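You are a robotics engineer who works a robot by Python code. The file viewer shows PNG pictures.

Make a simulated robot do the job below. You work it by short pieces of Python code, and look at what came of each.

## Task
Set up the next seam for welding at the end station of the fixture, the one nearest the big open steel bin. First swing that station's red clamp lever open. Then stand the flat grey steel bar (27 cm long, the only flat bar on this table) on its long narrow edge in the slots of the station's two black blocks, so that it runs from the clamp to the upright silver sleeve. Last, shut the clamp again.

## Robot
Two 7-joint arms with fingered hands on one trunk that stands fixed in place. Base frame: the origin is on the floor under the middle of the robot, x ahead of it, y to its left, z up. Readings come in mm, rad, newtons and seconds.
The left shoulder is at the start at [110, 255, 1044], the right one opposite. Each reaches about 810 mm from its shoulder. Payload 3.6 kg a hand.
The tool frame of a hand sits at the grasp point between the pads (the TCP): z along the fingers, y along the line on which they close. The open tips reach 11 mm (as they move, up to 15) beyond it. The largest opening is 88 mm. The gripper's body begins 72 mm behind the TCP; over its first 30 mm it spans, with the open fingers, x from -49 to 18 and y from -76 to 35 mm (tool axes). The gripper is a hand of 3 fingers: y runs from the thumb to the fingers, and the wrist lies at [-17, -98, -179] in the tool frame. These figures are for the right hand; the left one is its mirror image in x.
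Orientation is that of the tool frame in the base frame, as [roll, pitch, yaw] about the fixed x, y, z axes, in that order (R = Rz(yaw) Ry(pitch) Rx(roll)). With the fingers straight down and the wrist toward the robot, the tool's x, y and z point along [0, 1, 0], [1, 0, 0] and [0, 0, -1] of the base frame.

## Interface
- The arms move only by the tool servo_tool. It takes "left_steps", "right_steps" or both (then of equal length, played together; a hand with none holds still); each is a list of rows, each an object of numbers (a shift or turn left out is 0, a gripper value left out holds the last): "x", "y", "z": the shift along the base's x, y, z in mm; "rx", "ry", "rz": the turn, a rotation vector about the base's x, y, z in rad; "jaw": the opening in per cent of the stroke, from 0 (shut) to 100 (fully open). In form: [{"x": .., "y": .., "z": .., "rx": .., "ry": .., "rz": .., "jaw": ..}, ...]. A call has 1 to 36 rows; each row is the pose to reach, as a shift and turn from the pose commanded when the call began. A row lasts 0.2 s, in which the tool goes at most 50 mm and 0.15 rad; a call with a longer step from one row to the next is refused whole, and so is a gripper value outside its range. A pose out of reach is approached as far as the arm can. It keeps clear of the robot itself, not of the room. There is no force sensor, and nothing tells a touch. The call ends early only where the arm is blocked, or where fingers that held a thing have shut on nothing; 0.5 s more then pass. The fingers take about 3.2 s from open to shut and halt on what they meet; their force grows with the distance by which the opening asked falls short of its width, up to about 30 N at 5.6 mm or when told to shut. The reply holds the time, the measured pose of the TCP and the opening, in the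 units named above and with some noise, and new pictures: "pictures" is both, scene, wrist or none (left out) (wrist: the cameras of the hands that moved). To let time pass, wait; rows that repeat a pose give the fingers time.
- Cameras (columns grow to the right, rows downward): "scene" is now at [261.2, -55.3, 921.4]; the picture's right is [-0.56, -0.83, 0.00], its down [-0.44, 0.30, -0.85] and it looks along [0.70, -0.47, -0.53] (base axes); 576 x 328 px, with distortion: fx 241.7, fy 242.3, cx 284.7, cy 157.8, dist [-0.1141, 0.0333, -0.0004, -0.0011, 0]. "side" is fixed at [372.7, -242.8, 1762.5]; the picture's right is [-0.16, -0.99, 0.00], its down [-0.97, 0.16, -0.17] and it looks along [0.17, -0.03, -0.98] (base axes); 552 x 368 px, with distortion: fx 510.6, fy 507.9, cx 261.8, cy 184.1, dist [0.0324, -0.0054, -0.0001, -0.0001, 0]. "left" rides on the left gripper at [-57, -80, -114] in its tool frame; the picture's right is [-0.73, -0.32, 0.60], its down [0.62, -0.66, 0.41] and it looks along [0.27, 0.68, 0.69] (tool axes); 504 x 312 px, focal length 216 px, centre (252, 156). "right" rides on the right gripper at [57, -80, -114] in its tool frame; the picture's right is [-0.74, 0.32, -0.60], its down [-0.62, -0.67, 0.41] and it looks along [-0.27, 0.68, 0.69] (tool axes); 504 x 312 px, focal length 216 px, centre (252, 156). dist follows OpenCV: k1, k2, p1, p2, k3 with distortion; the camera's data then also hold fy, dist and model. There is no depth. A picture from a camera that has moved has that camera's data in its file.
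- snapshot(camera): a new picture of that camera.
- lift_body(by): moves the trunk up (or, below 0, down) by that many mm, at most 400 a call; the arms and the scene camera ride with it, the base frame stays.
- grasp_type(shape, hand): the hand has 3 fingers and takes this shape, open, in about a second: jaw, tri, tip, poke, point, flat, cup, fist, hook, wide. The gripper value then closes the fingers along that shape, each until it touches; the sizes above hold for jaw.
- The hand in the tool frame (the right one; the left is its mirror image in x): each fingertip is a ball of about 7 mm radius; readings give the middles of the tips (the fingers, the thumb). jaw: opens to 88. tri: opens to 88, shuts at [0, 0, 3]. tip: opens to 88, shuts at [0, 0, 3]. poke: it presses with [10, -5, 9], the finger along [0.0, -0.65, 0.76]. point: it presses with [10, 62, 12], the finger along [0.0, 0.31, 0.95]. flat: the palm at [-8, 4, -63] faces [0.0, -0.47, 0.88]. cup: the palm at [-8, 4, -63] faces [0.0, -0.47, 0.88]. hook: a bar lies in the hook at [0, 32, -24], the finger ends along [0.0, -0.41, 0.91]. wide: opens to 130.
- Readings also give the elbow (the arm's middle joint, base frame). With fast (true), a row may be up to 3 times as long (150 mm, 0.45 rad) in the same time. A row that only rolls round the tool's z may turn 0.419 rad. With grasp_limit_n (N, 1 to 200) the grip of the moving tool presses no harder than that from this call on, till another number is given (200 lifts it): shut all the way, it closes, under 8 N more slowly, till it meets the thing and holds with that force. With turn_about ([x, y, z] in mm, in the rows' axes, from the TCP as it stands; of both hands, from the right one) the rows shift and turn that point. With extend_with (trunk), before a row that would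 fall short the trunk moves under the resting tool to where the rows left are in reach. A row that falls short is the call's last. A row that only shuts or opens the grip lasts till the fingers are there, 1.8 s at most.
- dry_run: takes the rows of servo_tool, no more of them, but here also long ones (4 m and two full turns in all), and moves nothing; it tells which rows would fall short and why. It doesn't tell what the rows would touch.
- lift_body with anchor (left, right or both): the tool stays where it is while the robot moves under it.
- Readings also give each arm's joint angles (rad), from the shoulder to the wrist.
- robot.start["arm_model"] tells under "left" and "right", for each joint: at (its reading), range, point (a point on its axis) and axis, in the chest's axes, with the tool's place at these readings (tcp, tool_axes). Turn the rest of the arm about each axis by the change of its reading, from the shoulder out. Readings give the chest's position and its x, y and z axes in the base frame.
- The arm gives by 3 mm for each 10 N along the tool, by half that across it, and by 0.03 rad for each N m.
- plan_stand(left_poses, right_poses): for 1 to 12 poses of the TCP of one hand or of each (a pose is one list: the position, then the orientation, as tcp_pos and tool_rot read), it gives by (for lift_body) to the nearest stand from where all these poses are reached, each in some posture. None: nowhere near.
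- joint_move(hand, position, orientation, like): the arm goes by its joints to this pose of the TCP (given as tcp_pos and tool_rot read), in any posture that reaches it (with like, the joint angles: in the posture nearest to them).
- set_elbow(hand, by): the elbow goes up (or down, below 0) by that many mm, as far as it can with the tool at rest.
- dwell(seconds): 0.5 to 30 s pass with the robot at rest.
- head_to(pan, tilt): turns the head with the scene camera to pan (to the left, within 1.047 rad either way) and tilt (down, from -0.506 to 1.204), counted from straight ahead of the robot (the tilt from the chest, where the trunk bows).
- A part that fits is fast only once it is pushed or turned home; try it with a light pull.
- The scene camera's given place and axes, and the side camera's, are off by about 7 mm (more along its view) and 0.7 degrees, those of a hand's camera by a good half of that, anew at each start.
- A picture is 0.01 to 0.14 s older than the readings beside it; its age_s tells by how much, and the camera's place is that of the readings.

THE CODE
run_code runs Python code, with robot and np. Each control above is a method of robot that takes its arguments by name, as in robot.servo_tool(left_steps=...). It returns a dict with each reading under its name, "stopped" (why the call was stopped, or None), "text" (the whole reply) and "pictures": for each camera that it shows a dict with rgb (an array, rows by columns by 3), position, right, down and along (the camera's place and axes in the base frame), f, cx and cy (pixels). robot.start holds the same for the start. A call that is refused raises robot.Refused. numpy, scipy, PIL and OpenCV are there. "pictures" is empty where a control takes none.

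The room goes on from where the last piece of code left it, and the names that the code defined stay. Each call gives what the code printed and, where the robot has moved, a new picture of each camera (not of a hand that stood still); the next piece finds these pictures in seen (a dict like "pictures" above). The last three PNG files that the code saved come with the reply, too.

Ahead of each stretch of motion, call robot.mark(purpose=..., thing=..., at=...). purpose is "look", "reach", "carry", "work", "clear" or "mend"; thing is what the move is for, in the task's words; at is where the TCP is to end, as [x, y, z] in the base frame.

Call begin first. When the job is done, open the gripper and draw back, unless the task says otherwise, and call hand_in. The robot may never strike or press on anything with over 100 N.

Request:
begin()

```text
The code runs in /workdir/runs/start0.
clock: 0.0
left_tcp_pos: [475.4, -10.2, 1184.4]
left_tool_rot: [-3.14, -0.002, 1.57]
left_gripper_width: 87.9
left_shape: jaw
left_fingertips: [[-9.2, 50.8, 3.1], [10.2, 50.8, 3.5], [0.1, -50.7, 1.4]]
left_joint angles: [2.344, 0.086, -1.1, 1.471, 1.398, -2.014, 1.321]
left_elbow: [372.9, 255.5, 1214.8]
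right_tcp_pos: [371.0, -408.1, 1083.7]
right_tool_rot: [-3.141, 0.0, 1.571]
right_gripper_width: 87.6
right_shape: jaw
right_fingertips: [[10.1, 51.3, 2.8], [-9.5, 51.1, 3.1], [-0.2, -51.4, 1.0]]
right_joint angles: [0.365, 1.539, 0.829, 2.217, 1.737, -1.833, 0.648]
right_elbow: [129.7, -567.2, 1059.8]
trunk travel left (down, up): [-190.0, 567.0]
chest position: [95.0, -0.9, 1047.5]
chest axes: [[0.9711, -0.0001, -0.2385], [0.0004, 1.0, 0.0013], [0.2385, -0.0014, 0.9711]]
head pan, tilt: [-0.593, 0.557]
at 0 s; pictures: scene, right, left, side
```

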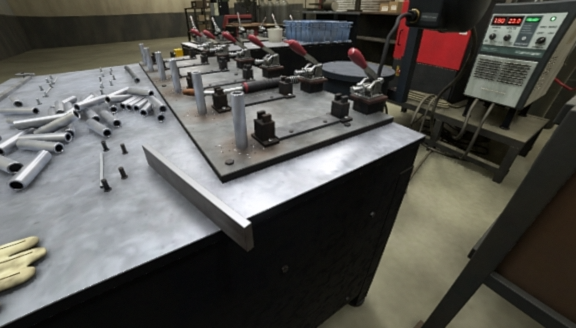

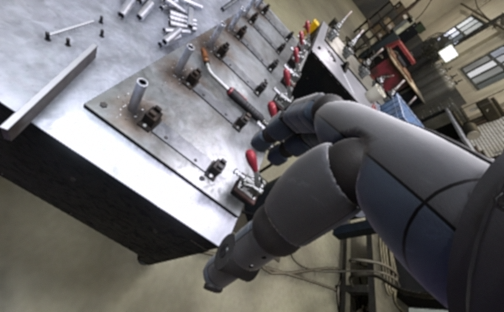

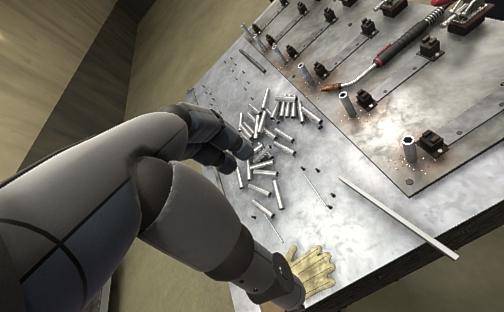

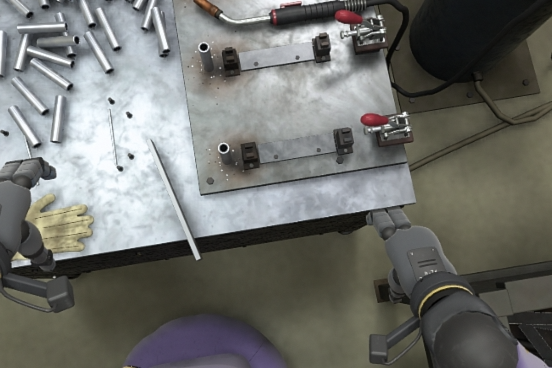

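```python
from PIL import Image
import cv2, json
S=robot.start
print(S.keys())
P=S['pictures']
for k,v in P.items():
    print(k,{a:(b if a!='rgb' else b.shape) for a,b in v.items()})
def save(p,name,box=None,s=3):
    im=Image.fromarray(np.asarray(p['rgb']).astype(np.uint8))
    if box: im=im.crop(box)
    im=im.resize((int(im.width*s),int(im.height*s)),Image.BICUBIC); im.save(name)
save(P['scene'],'a.png',s=2.5); save(P['side'],'b.png',s=2.5); save(P['right'],'c.png',s=2.5)
print(json.dumps(S['arm_model'],default=str))
```

```text
dict_keys(['stopped', 'text', 'clock', 'left_tcp_pos', 'left_tool_rot', 'left_gripper_width', 'left_shape', 'left_fingertips', 'left_joint angles', 'left_elbow', 'right_tcp_pos', 'right_tool_rot', 'right_gripper_width', 'right_shape', 'right_fingertips', 'right_joint angles', 'right_elbow', 'trunk travel left (down, up)', 'chest position', 'chest axes', 'head pan, tilt', 'pictures', 'arm_model'])
scene {'position': array([261.2, -55.3, 921.4]), 'right': array([-0.5591, -0.8291,  0.0009]), 'down': array([-0.4409,  0.2964, -0.8472]), 'along': array([ 0.7022, -0.4741, -0.5312]), 'f': 241.7, 'cx': 284.7, 'cy': 157.8, 'fy': 242.3, 'dist': array([-0.1141,  0.0333, -0.0004, -0.0011,  0.    ]), 'model': 'radial', 'age_s': 0.049, 'rgb': (328, 576, 3)}
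right {'position': array([ 291.8, -351.1, 1197.5]), 'right': array([ 0.3205, -0.7357,  0.5969]), 'down': array([-0.6666, -0.6227, -0.4098]), 'along': array([ 0.673 , -0.2665, -0.6899]), 'f': 216.0, 'cx': 252.0, 'cy': 156.0, 'age_s': 0.036, 'rgb': (312, 504, 3)}
left {'position': array([ 397. ,  -67.9, 1299.6]), 'right': array([-0.3192, -0.7329, -0.6007]), 'down': array([-0.6647,  0.6251, -0.4094]), 'along': array([ 0.6755,  0.2685, -0.6867]), 'f': 216.0, 'cx': 252.0, 'cy': 156.0, 'age_s': 0.05, 'rgb': (312, 504, 3)}
side {'position': array([ 372.7, -242.8, 1762.5]), 'right': array([-0.1632, -0.9866,  0.    ]), 'down': array([-0.9714,  0.1607, -0.1749]), 'along': array([ 0.1725, -0.0285, -0.9846]), 'f': 510.6, 'cx': 261.8, 'cy': 184.1, 'fy': 507.9, 'dist': array([ 0.0324, -0.0054, -0.0001, -0.0001,  0.    ]), 'model': 'radial', 'age_s': 0.055, 'rgb': (368, 552, 3)}
{"left": {"at": [2.3431, 0.08465, -1.09921, 1.47201, 1.39783, -2.01481, 1.32104], "range": [[-1.15192, 2.96706], [-0.40143, 2.56563], [-2.56563, 2.56563], [0.03491, 2.51327], [-2.86234, 2.86234], [-2.00713, 2.00713], [-3.00197, 3.00197]], "point": [[16.2, 188.0, 0.0], [16.2, 256.0, -0.1], [82.8, 264.0, 65.2], [230.4, 256.7, 228.7], [234.0, 181.2, 288.8], [196.1, 9.9, 376.0], [238.8, 9.9, 341.4]], "axis": [[-0.0003, -1.0, 0.0013], [-0.7004, 0.0011, 0.7138], [-0.7113, -0.0852, -0.6977], [0.6512, -0.4537, -0.6084], [0.1933, 0.8743, -0.4451], [-0.6108, -0.2478, -0.752], [-0.7764, 0.0012, 0.6303]], "slides": [false, false, false, false, false, false, false], "tcp": [334.1, -7.1, 225.9], "tool_axes": [[0.0005, 1.0, -0.0013], [0.9706, -0.0002, 0.2408], [0.2408, -0.0013, -0.9706]]}, "right": {"at": [0.36408, 1.53921, 0.82886, 2.21657, 1.73713, -1.83242, 0.64699], "range": [[-1.15192, 2.96706], [-0.40143, 2.56563], [-2.56563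, 2.56563], [0.03491, 2.51327], [-2.86234, 2.86234], [-2.00713, 2.00713], [-3.00197, 3.00197]], "point": [[16.1, -185.2, 0.5], [16.1, -253.2, 0.6], [17.1, -346.8, -2.0], [30.2, -565.7, 18.9], [63.1, -535.6, 104.6], [119.0, -421.2, 253.5], [161.7, -421.3, 218.8]], "axis": [[-0.0003, -1.0, 0.0013], [-0.9332, -0.0002, -0.3594], [0.0111, -0.9995, -0.0282], [-0.9307, -0.0206, 0.3653], [0.2854, 0.5838, 0.7601], [0.3799, -0.797, 0.4695], [0.7761, -0.0015, -0.6306]], "slides": [false, false, false, false, false, false, false], "tcp": [257.0, -404.8, 103.3], "tool_axes": [[0.0002, 1.0, -0.0021], [0.9707, 0.0003, 0.2404], [0.2404, -0.0021, -0.9707]]}}
at 0 s; pictures: a.png, b.png, c.png
```

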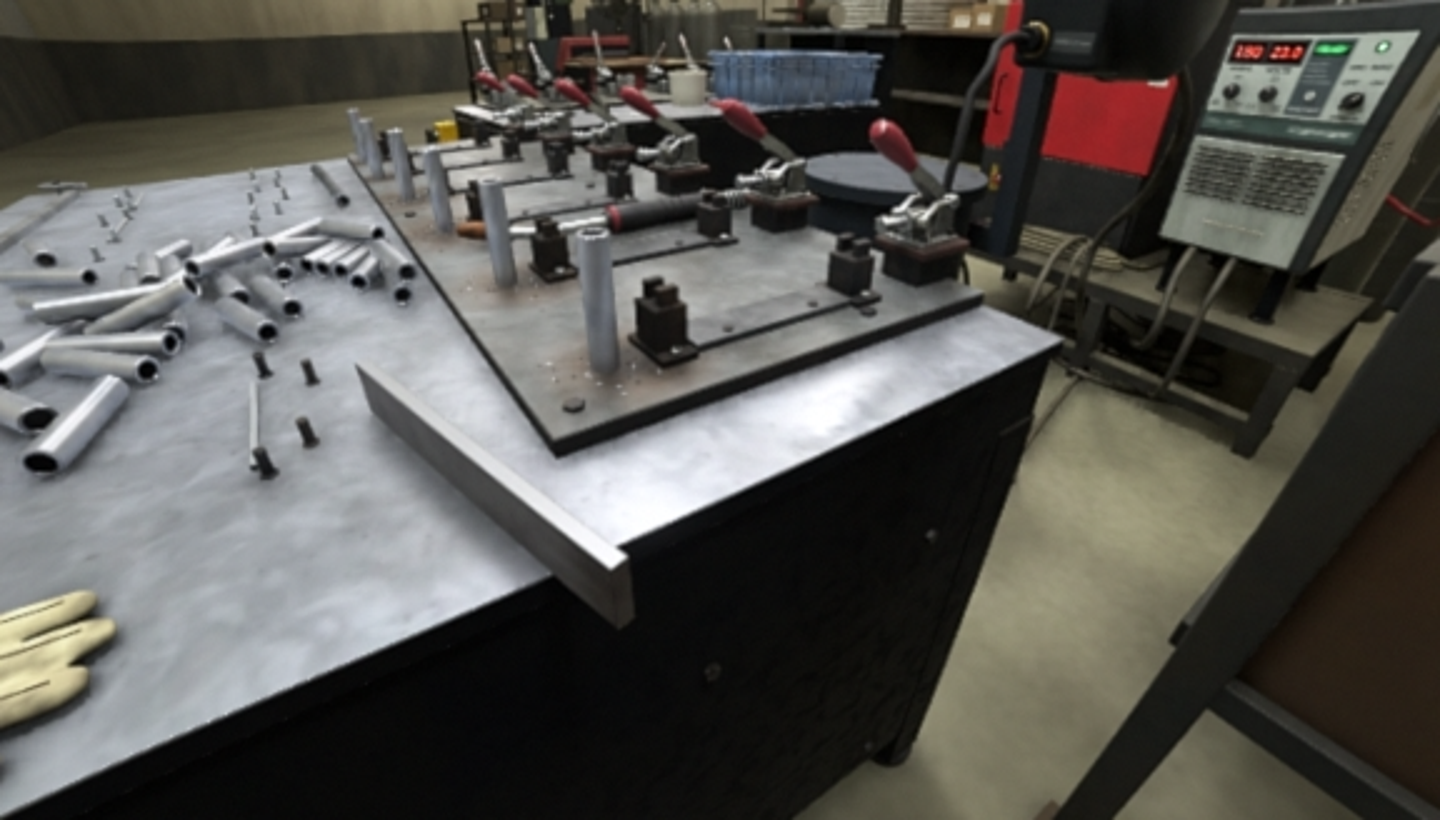

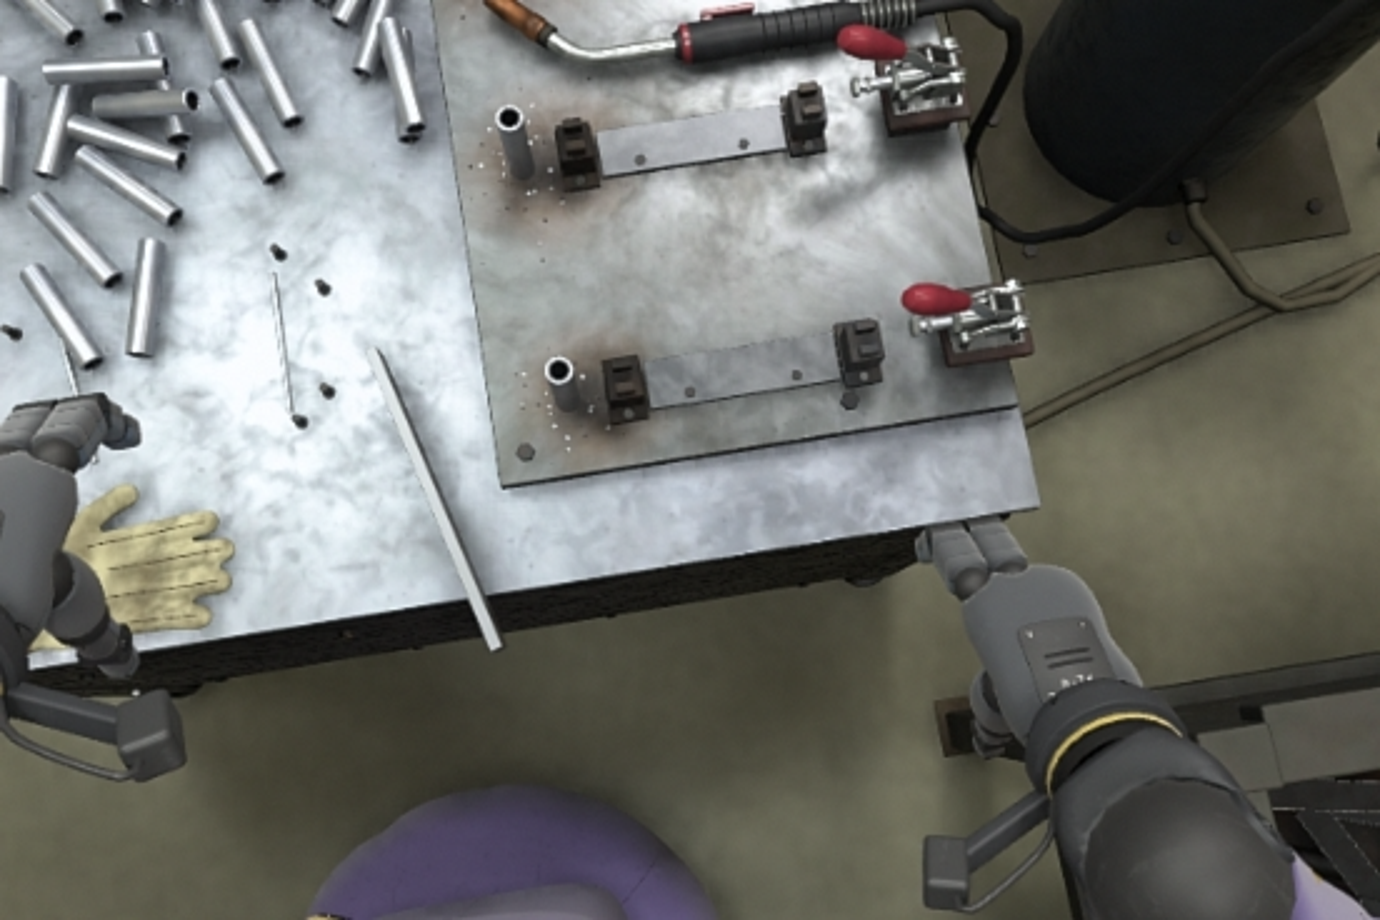

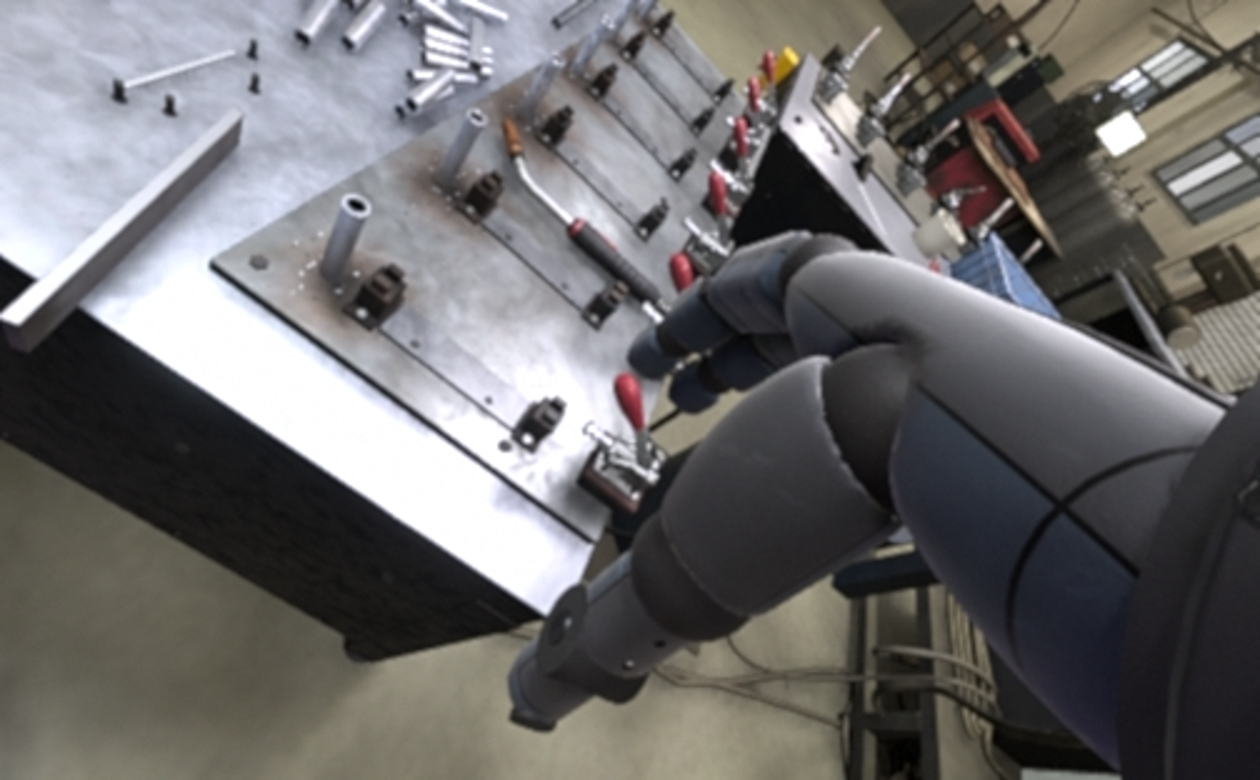

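```python
save(P['scene'],'a.png',box=(320,35,410,130),s=12); save(P['side'],'b.png',box=(325,100,425,170),s=12); save(P['right'],'c.png',box=(195,135,285,215),s=12)
```

```text
at 0 s; pictures: a.png, b.png, c.png
```

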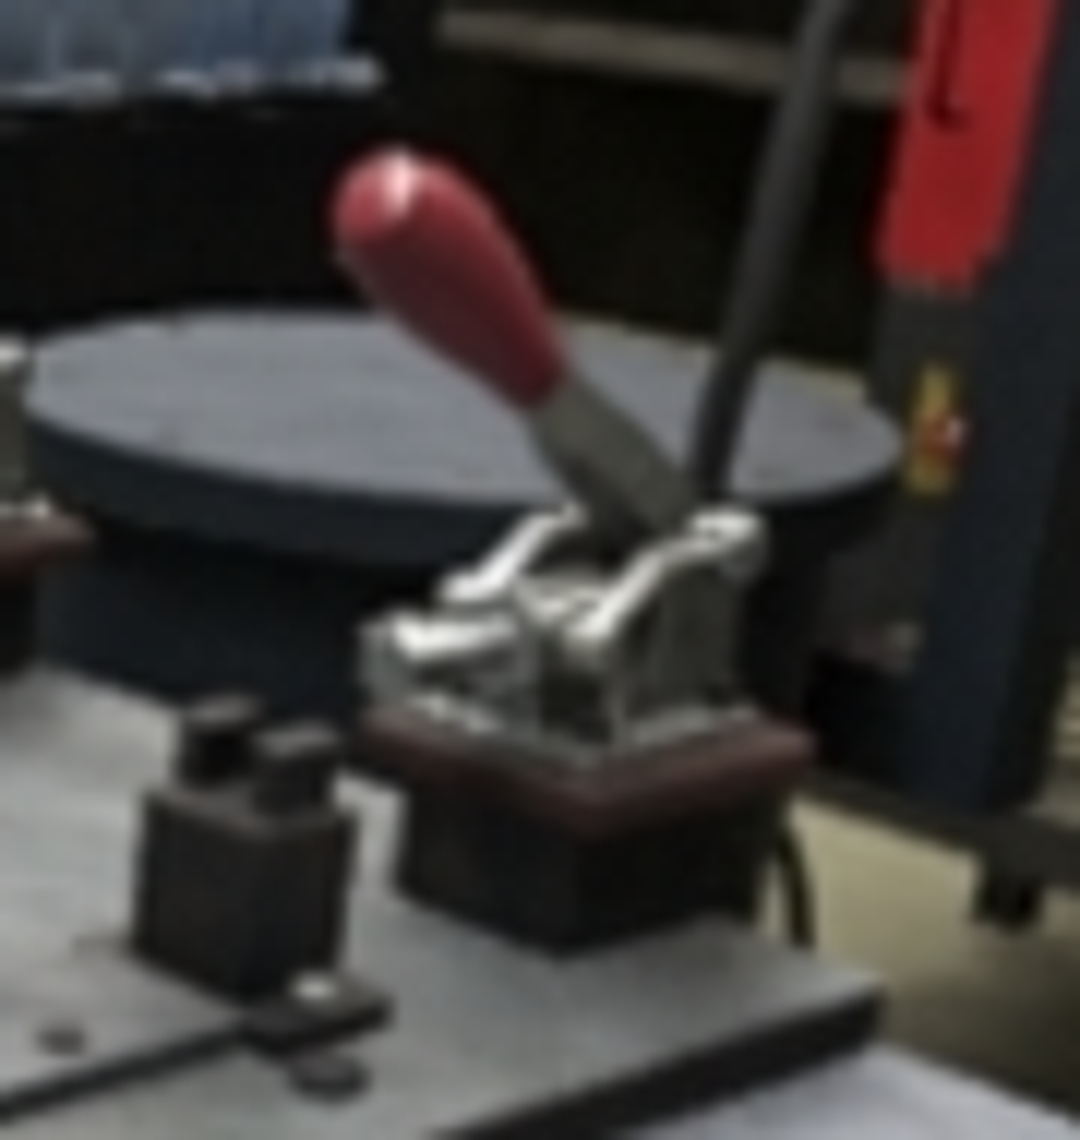

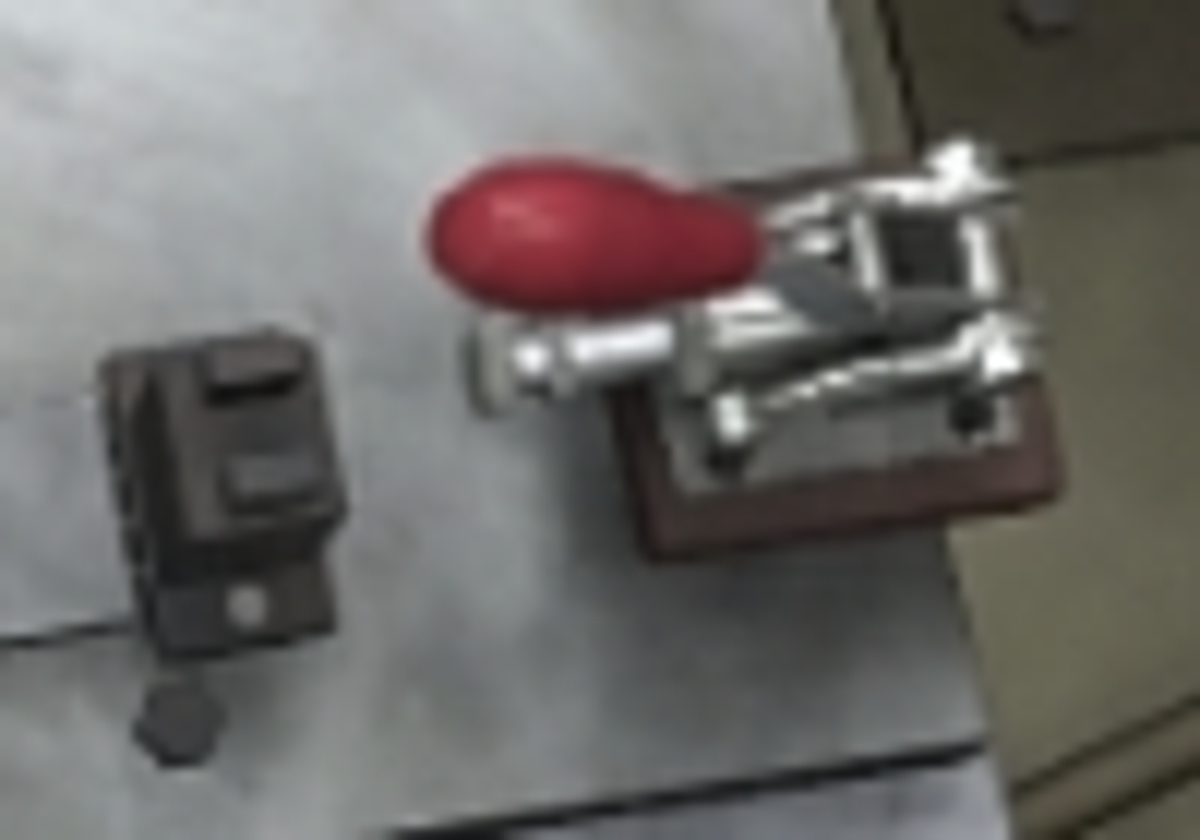

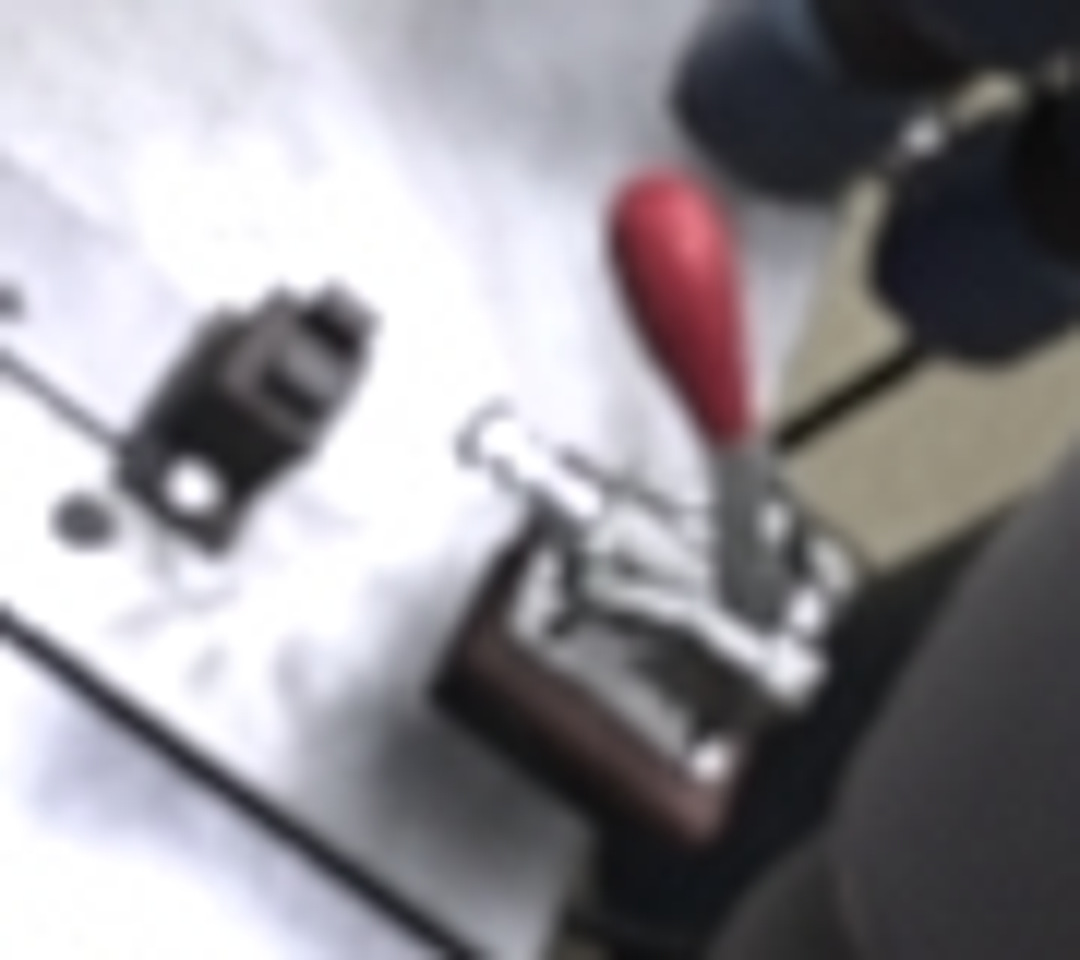

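```python
def avg(cam,n=6):
    ps=[robot.snapshot(camera=cam)['pictures'][cam] for _ in range(n)]
    p=dict(ps[-1]); p['rgb']=np.mean([q['rgb'].astype(float) for q in ps],0)
    for k in ['position','right','down','along']:
        p[k]=np.mean([q[k] for q in ps],0)
    return p
A={c:avg(c) for c in ['scene','side','right','left']}
from PIL import ImageDraw
def zoom(p,name,box,s=10,gamma=1.0,grid=10,pts=None,lines=None):
    a=np.clip(np.asarray(p['rgb'],float)/255,0,1)**gamma*255
    im=Image.fromarray(a.astype(np.uint8)).crop(box)
    im=im.resize((int(im.width*s),int(im.height*s)),Image.BICUBIC)
    d=ImageDraw.Draw(im)
    T=lambda u,v:((u+0.5-box[0])*s,(v+0.5-box[1])*s)
    if grid:
        for u in range((box[0]//grid+1)*grid,box[2],grid):
            x,_=T(u,0); d.line([(x,0),(x,8)],fill=(255,255,0)); d.text((x+2,8),str(u),fill=(255,255,0))
            for v in range((box[1]//grid+1)*grid,box[3],grid):
                x,y=T(u,v); d.ellipse([x-1,y-1,x+1,y+1],fill=(0,255,255))
        for v in range((box[1]//grid+1)*grid,box[3],grid):
            _,y=T(0,v); d.line([(0,y),(8,y)],fill=(255,255,0)); d.text((10,y-5),str(v),fill=(255,255,0))
    if pts is not None:
        for u,v in pts:
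            x,y=T(u,v); d.line([(x-5,y),(x+5,y)],fill=(0,255,0)); d.line([(x,y-5),(x,y+5)],fill=(0,255,0))
    if lines is not None:
        for l in lines:
            d.line([T(*q) for q in l],fill=(0,255,0))
    im.save(name)
for c in A: print(c,A[c]['position'],A[c]['along'])
zoom(A['scene'],'a.png',(130,80,300,260),7,0.7)
zoom(A['side'],'b.png',(100,90,280,270),7,0.8)
zoom(A['right'],'c.png',(0,10,180,150),7,0.8)
```

```text
scene [261.2 -55.3 921.4] [ 0.7022 -0.4741 -0.5312]
side [ 372.7 -242.8 1762.5] [ 0.1725 -0.0285 -0.9846]
right [ 291.8 -351.1 1197.5] [ 0.673  -0.2665 -0.6899]
left [ 397.   -67.9 1299.6] [ 0.6755  0.2685 -0.6867]
at 0 s; pictures: a.png, b.png, c.png
```

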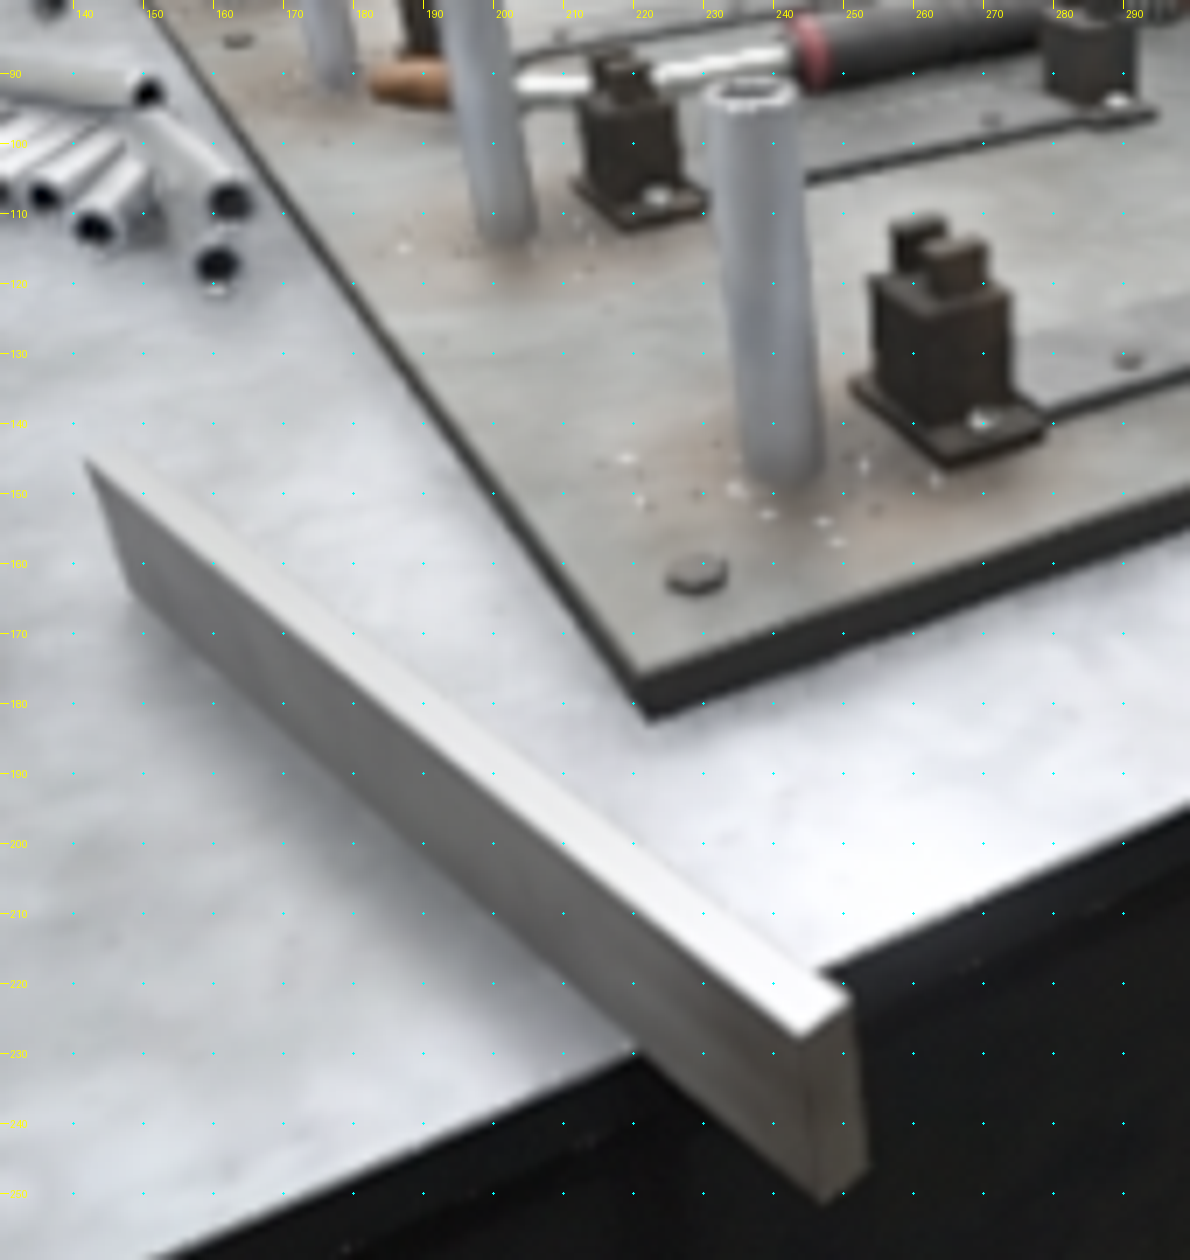

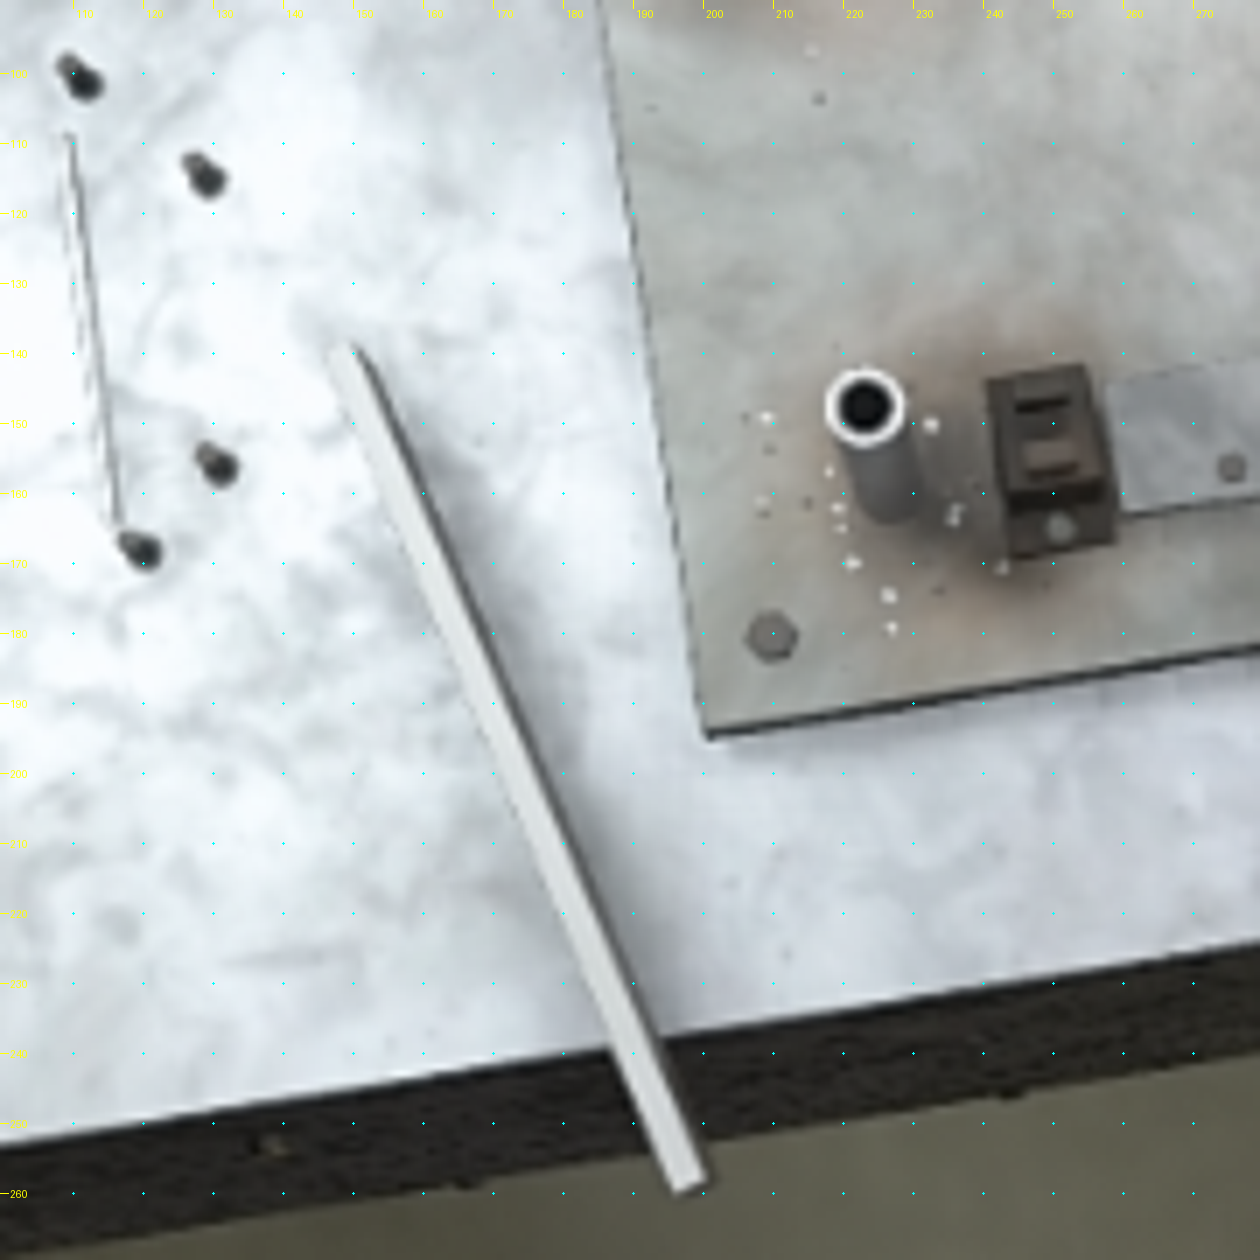

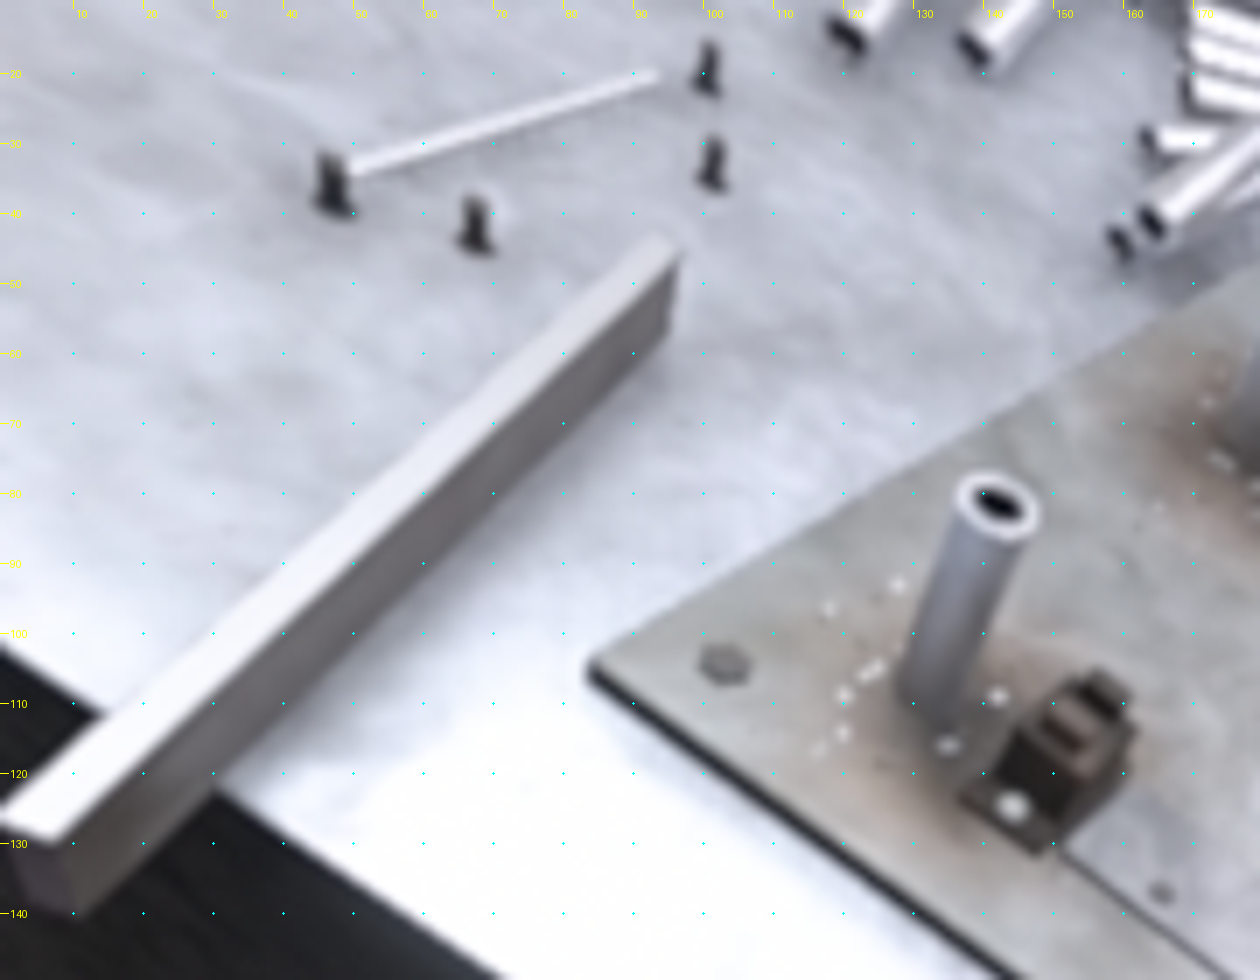

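```python
zoom(A['left'],'a.png',(295,120,475,270),7,0.8)
zoom(A['left'],'b.png',(324,0,504,150),7,0.8)
zoom(A['scene'],'c.png',(265,30,435,160),7,0.7)
```

```text
at 0 s; pictures: a.png, b.png, c.png
```

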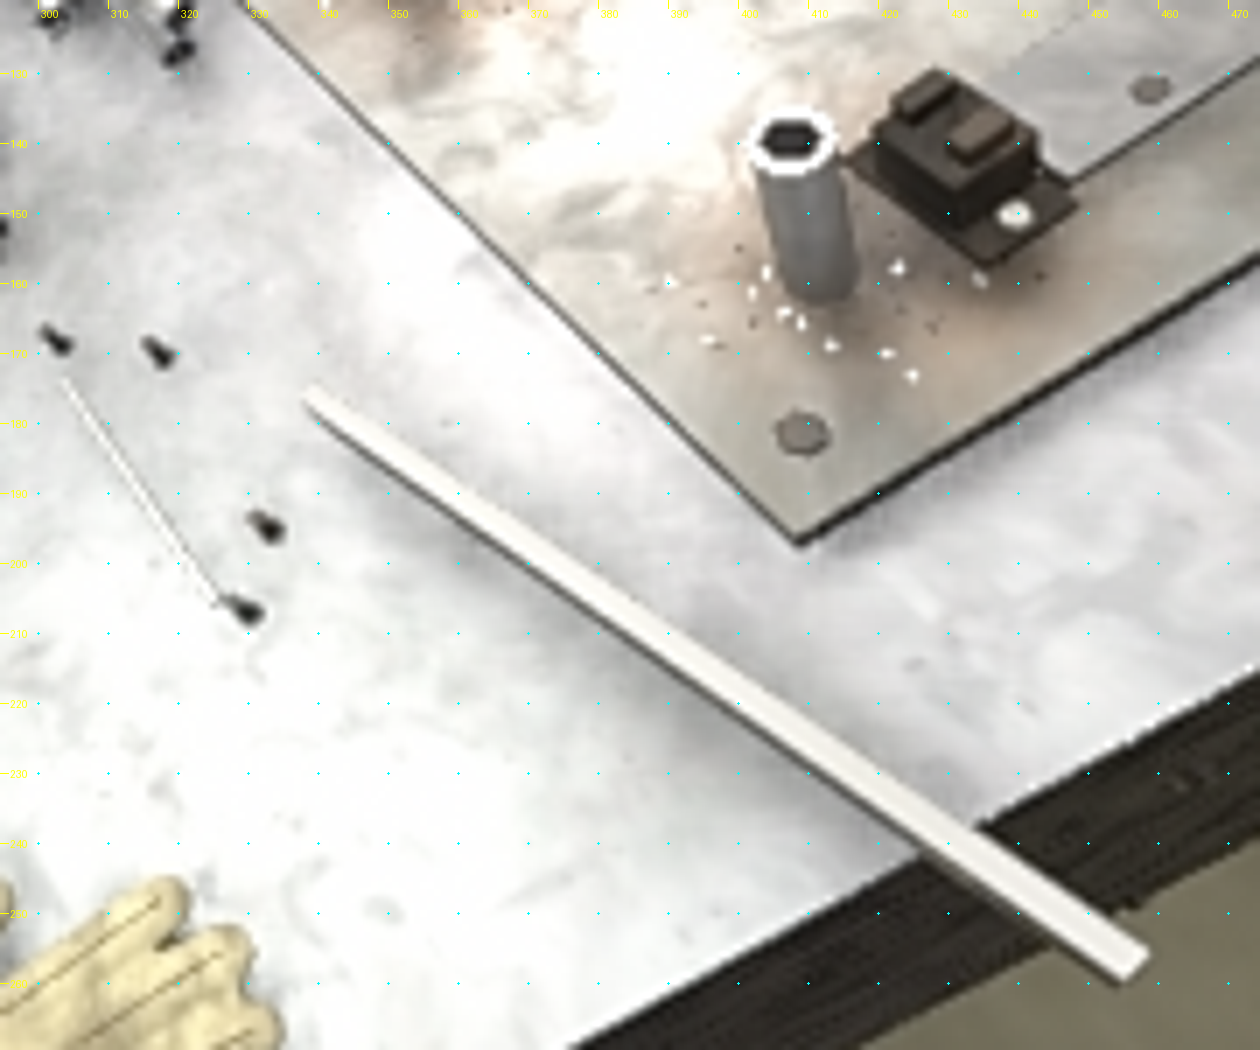

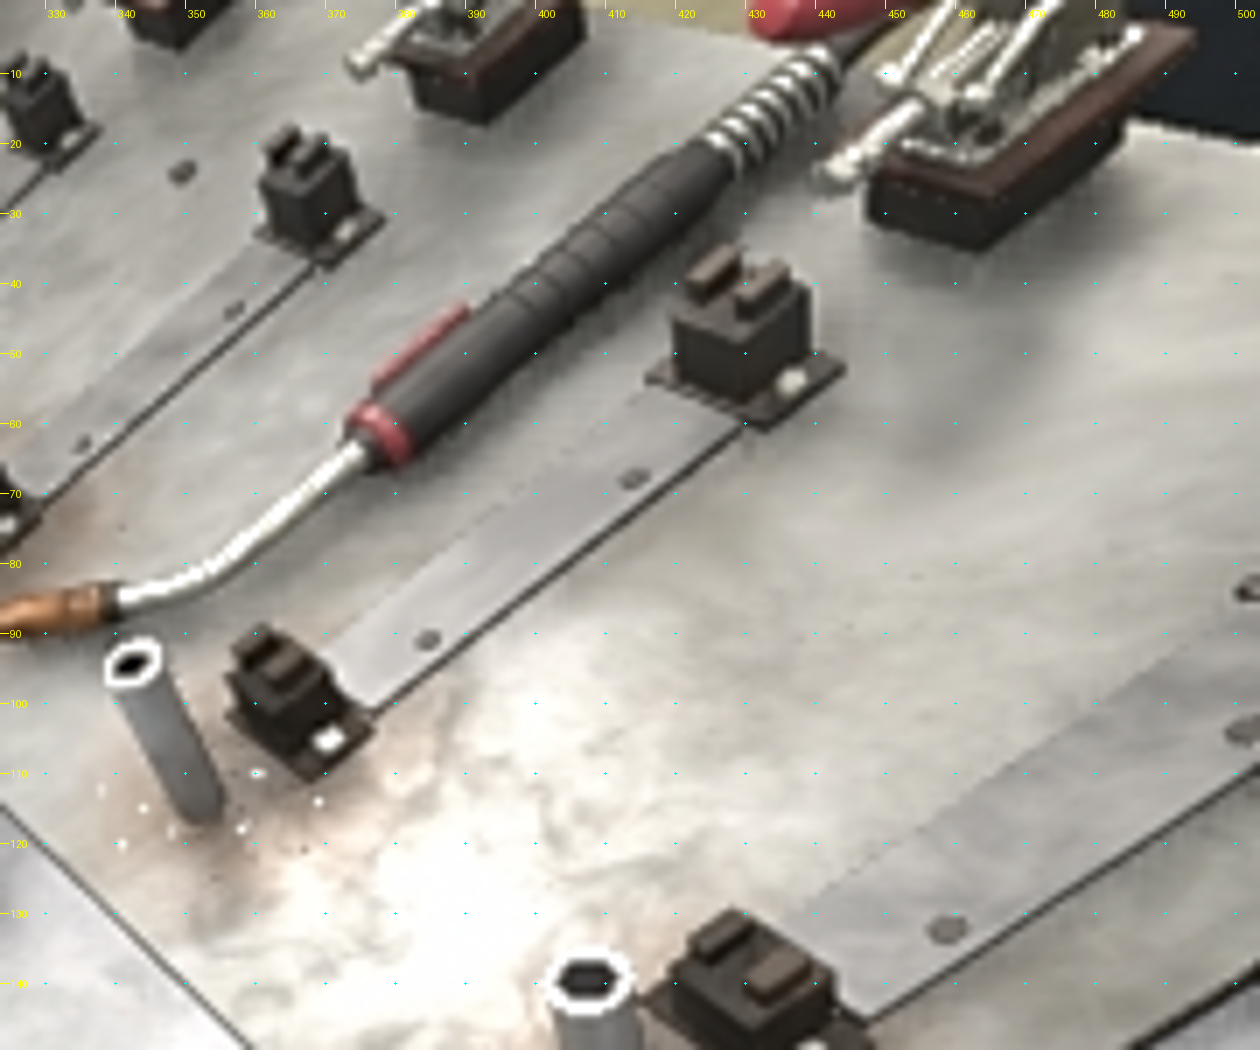

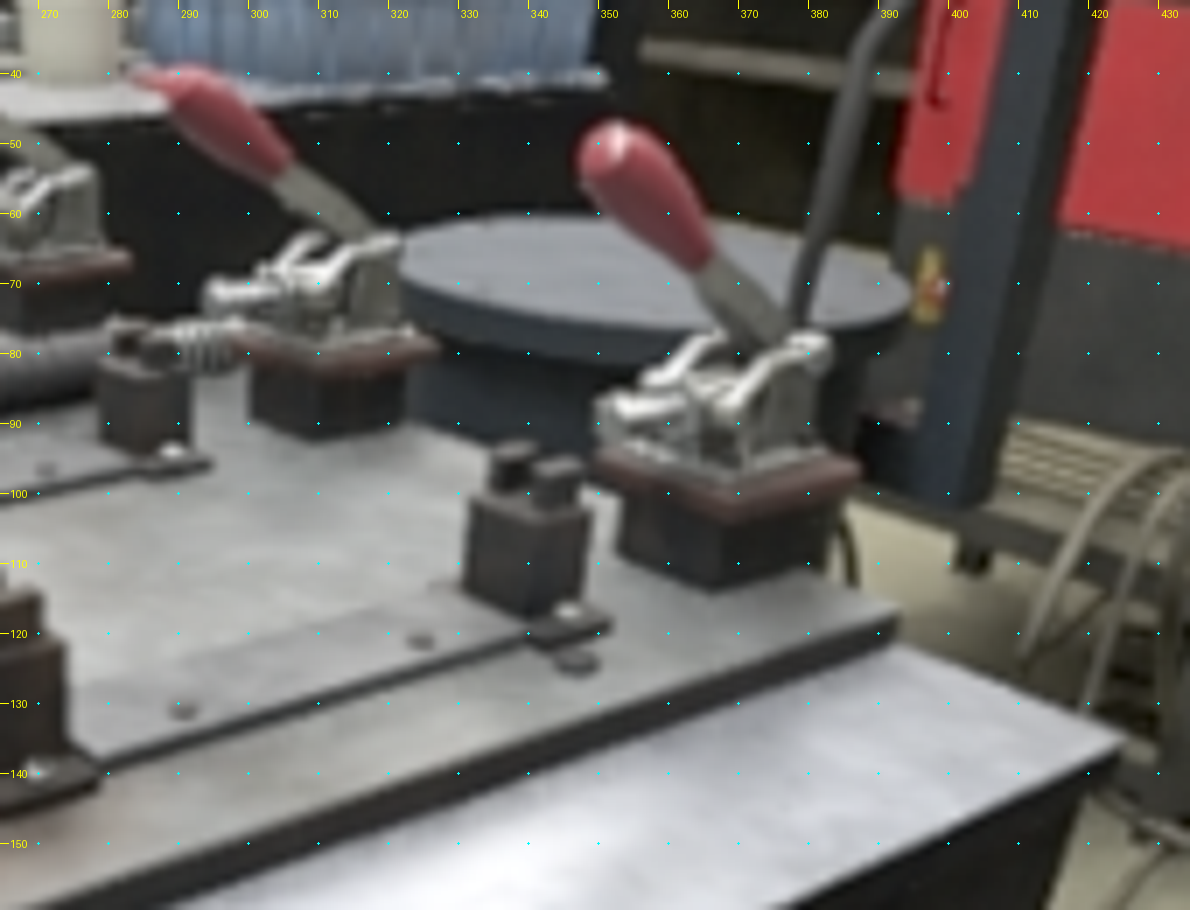

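```python
zoom(A['side'],'d.png',(260,90,440,220),7,0.8)
zoom(A['side'],'e.png',(190,0,400,90),6,0.8)
zoom(A['right'],'f.png',(150,30,310,255),6,0.8)
```

```text
at 0 s; pictures: d.png, e.png, f.png
```

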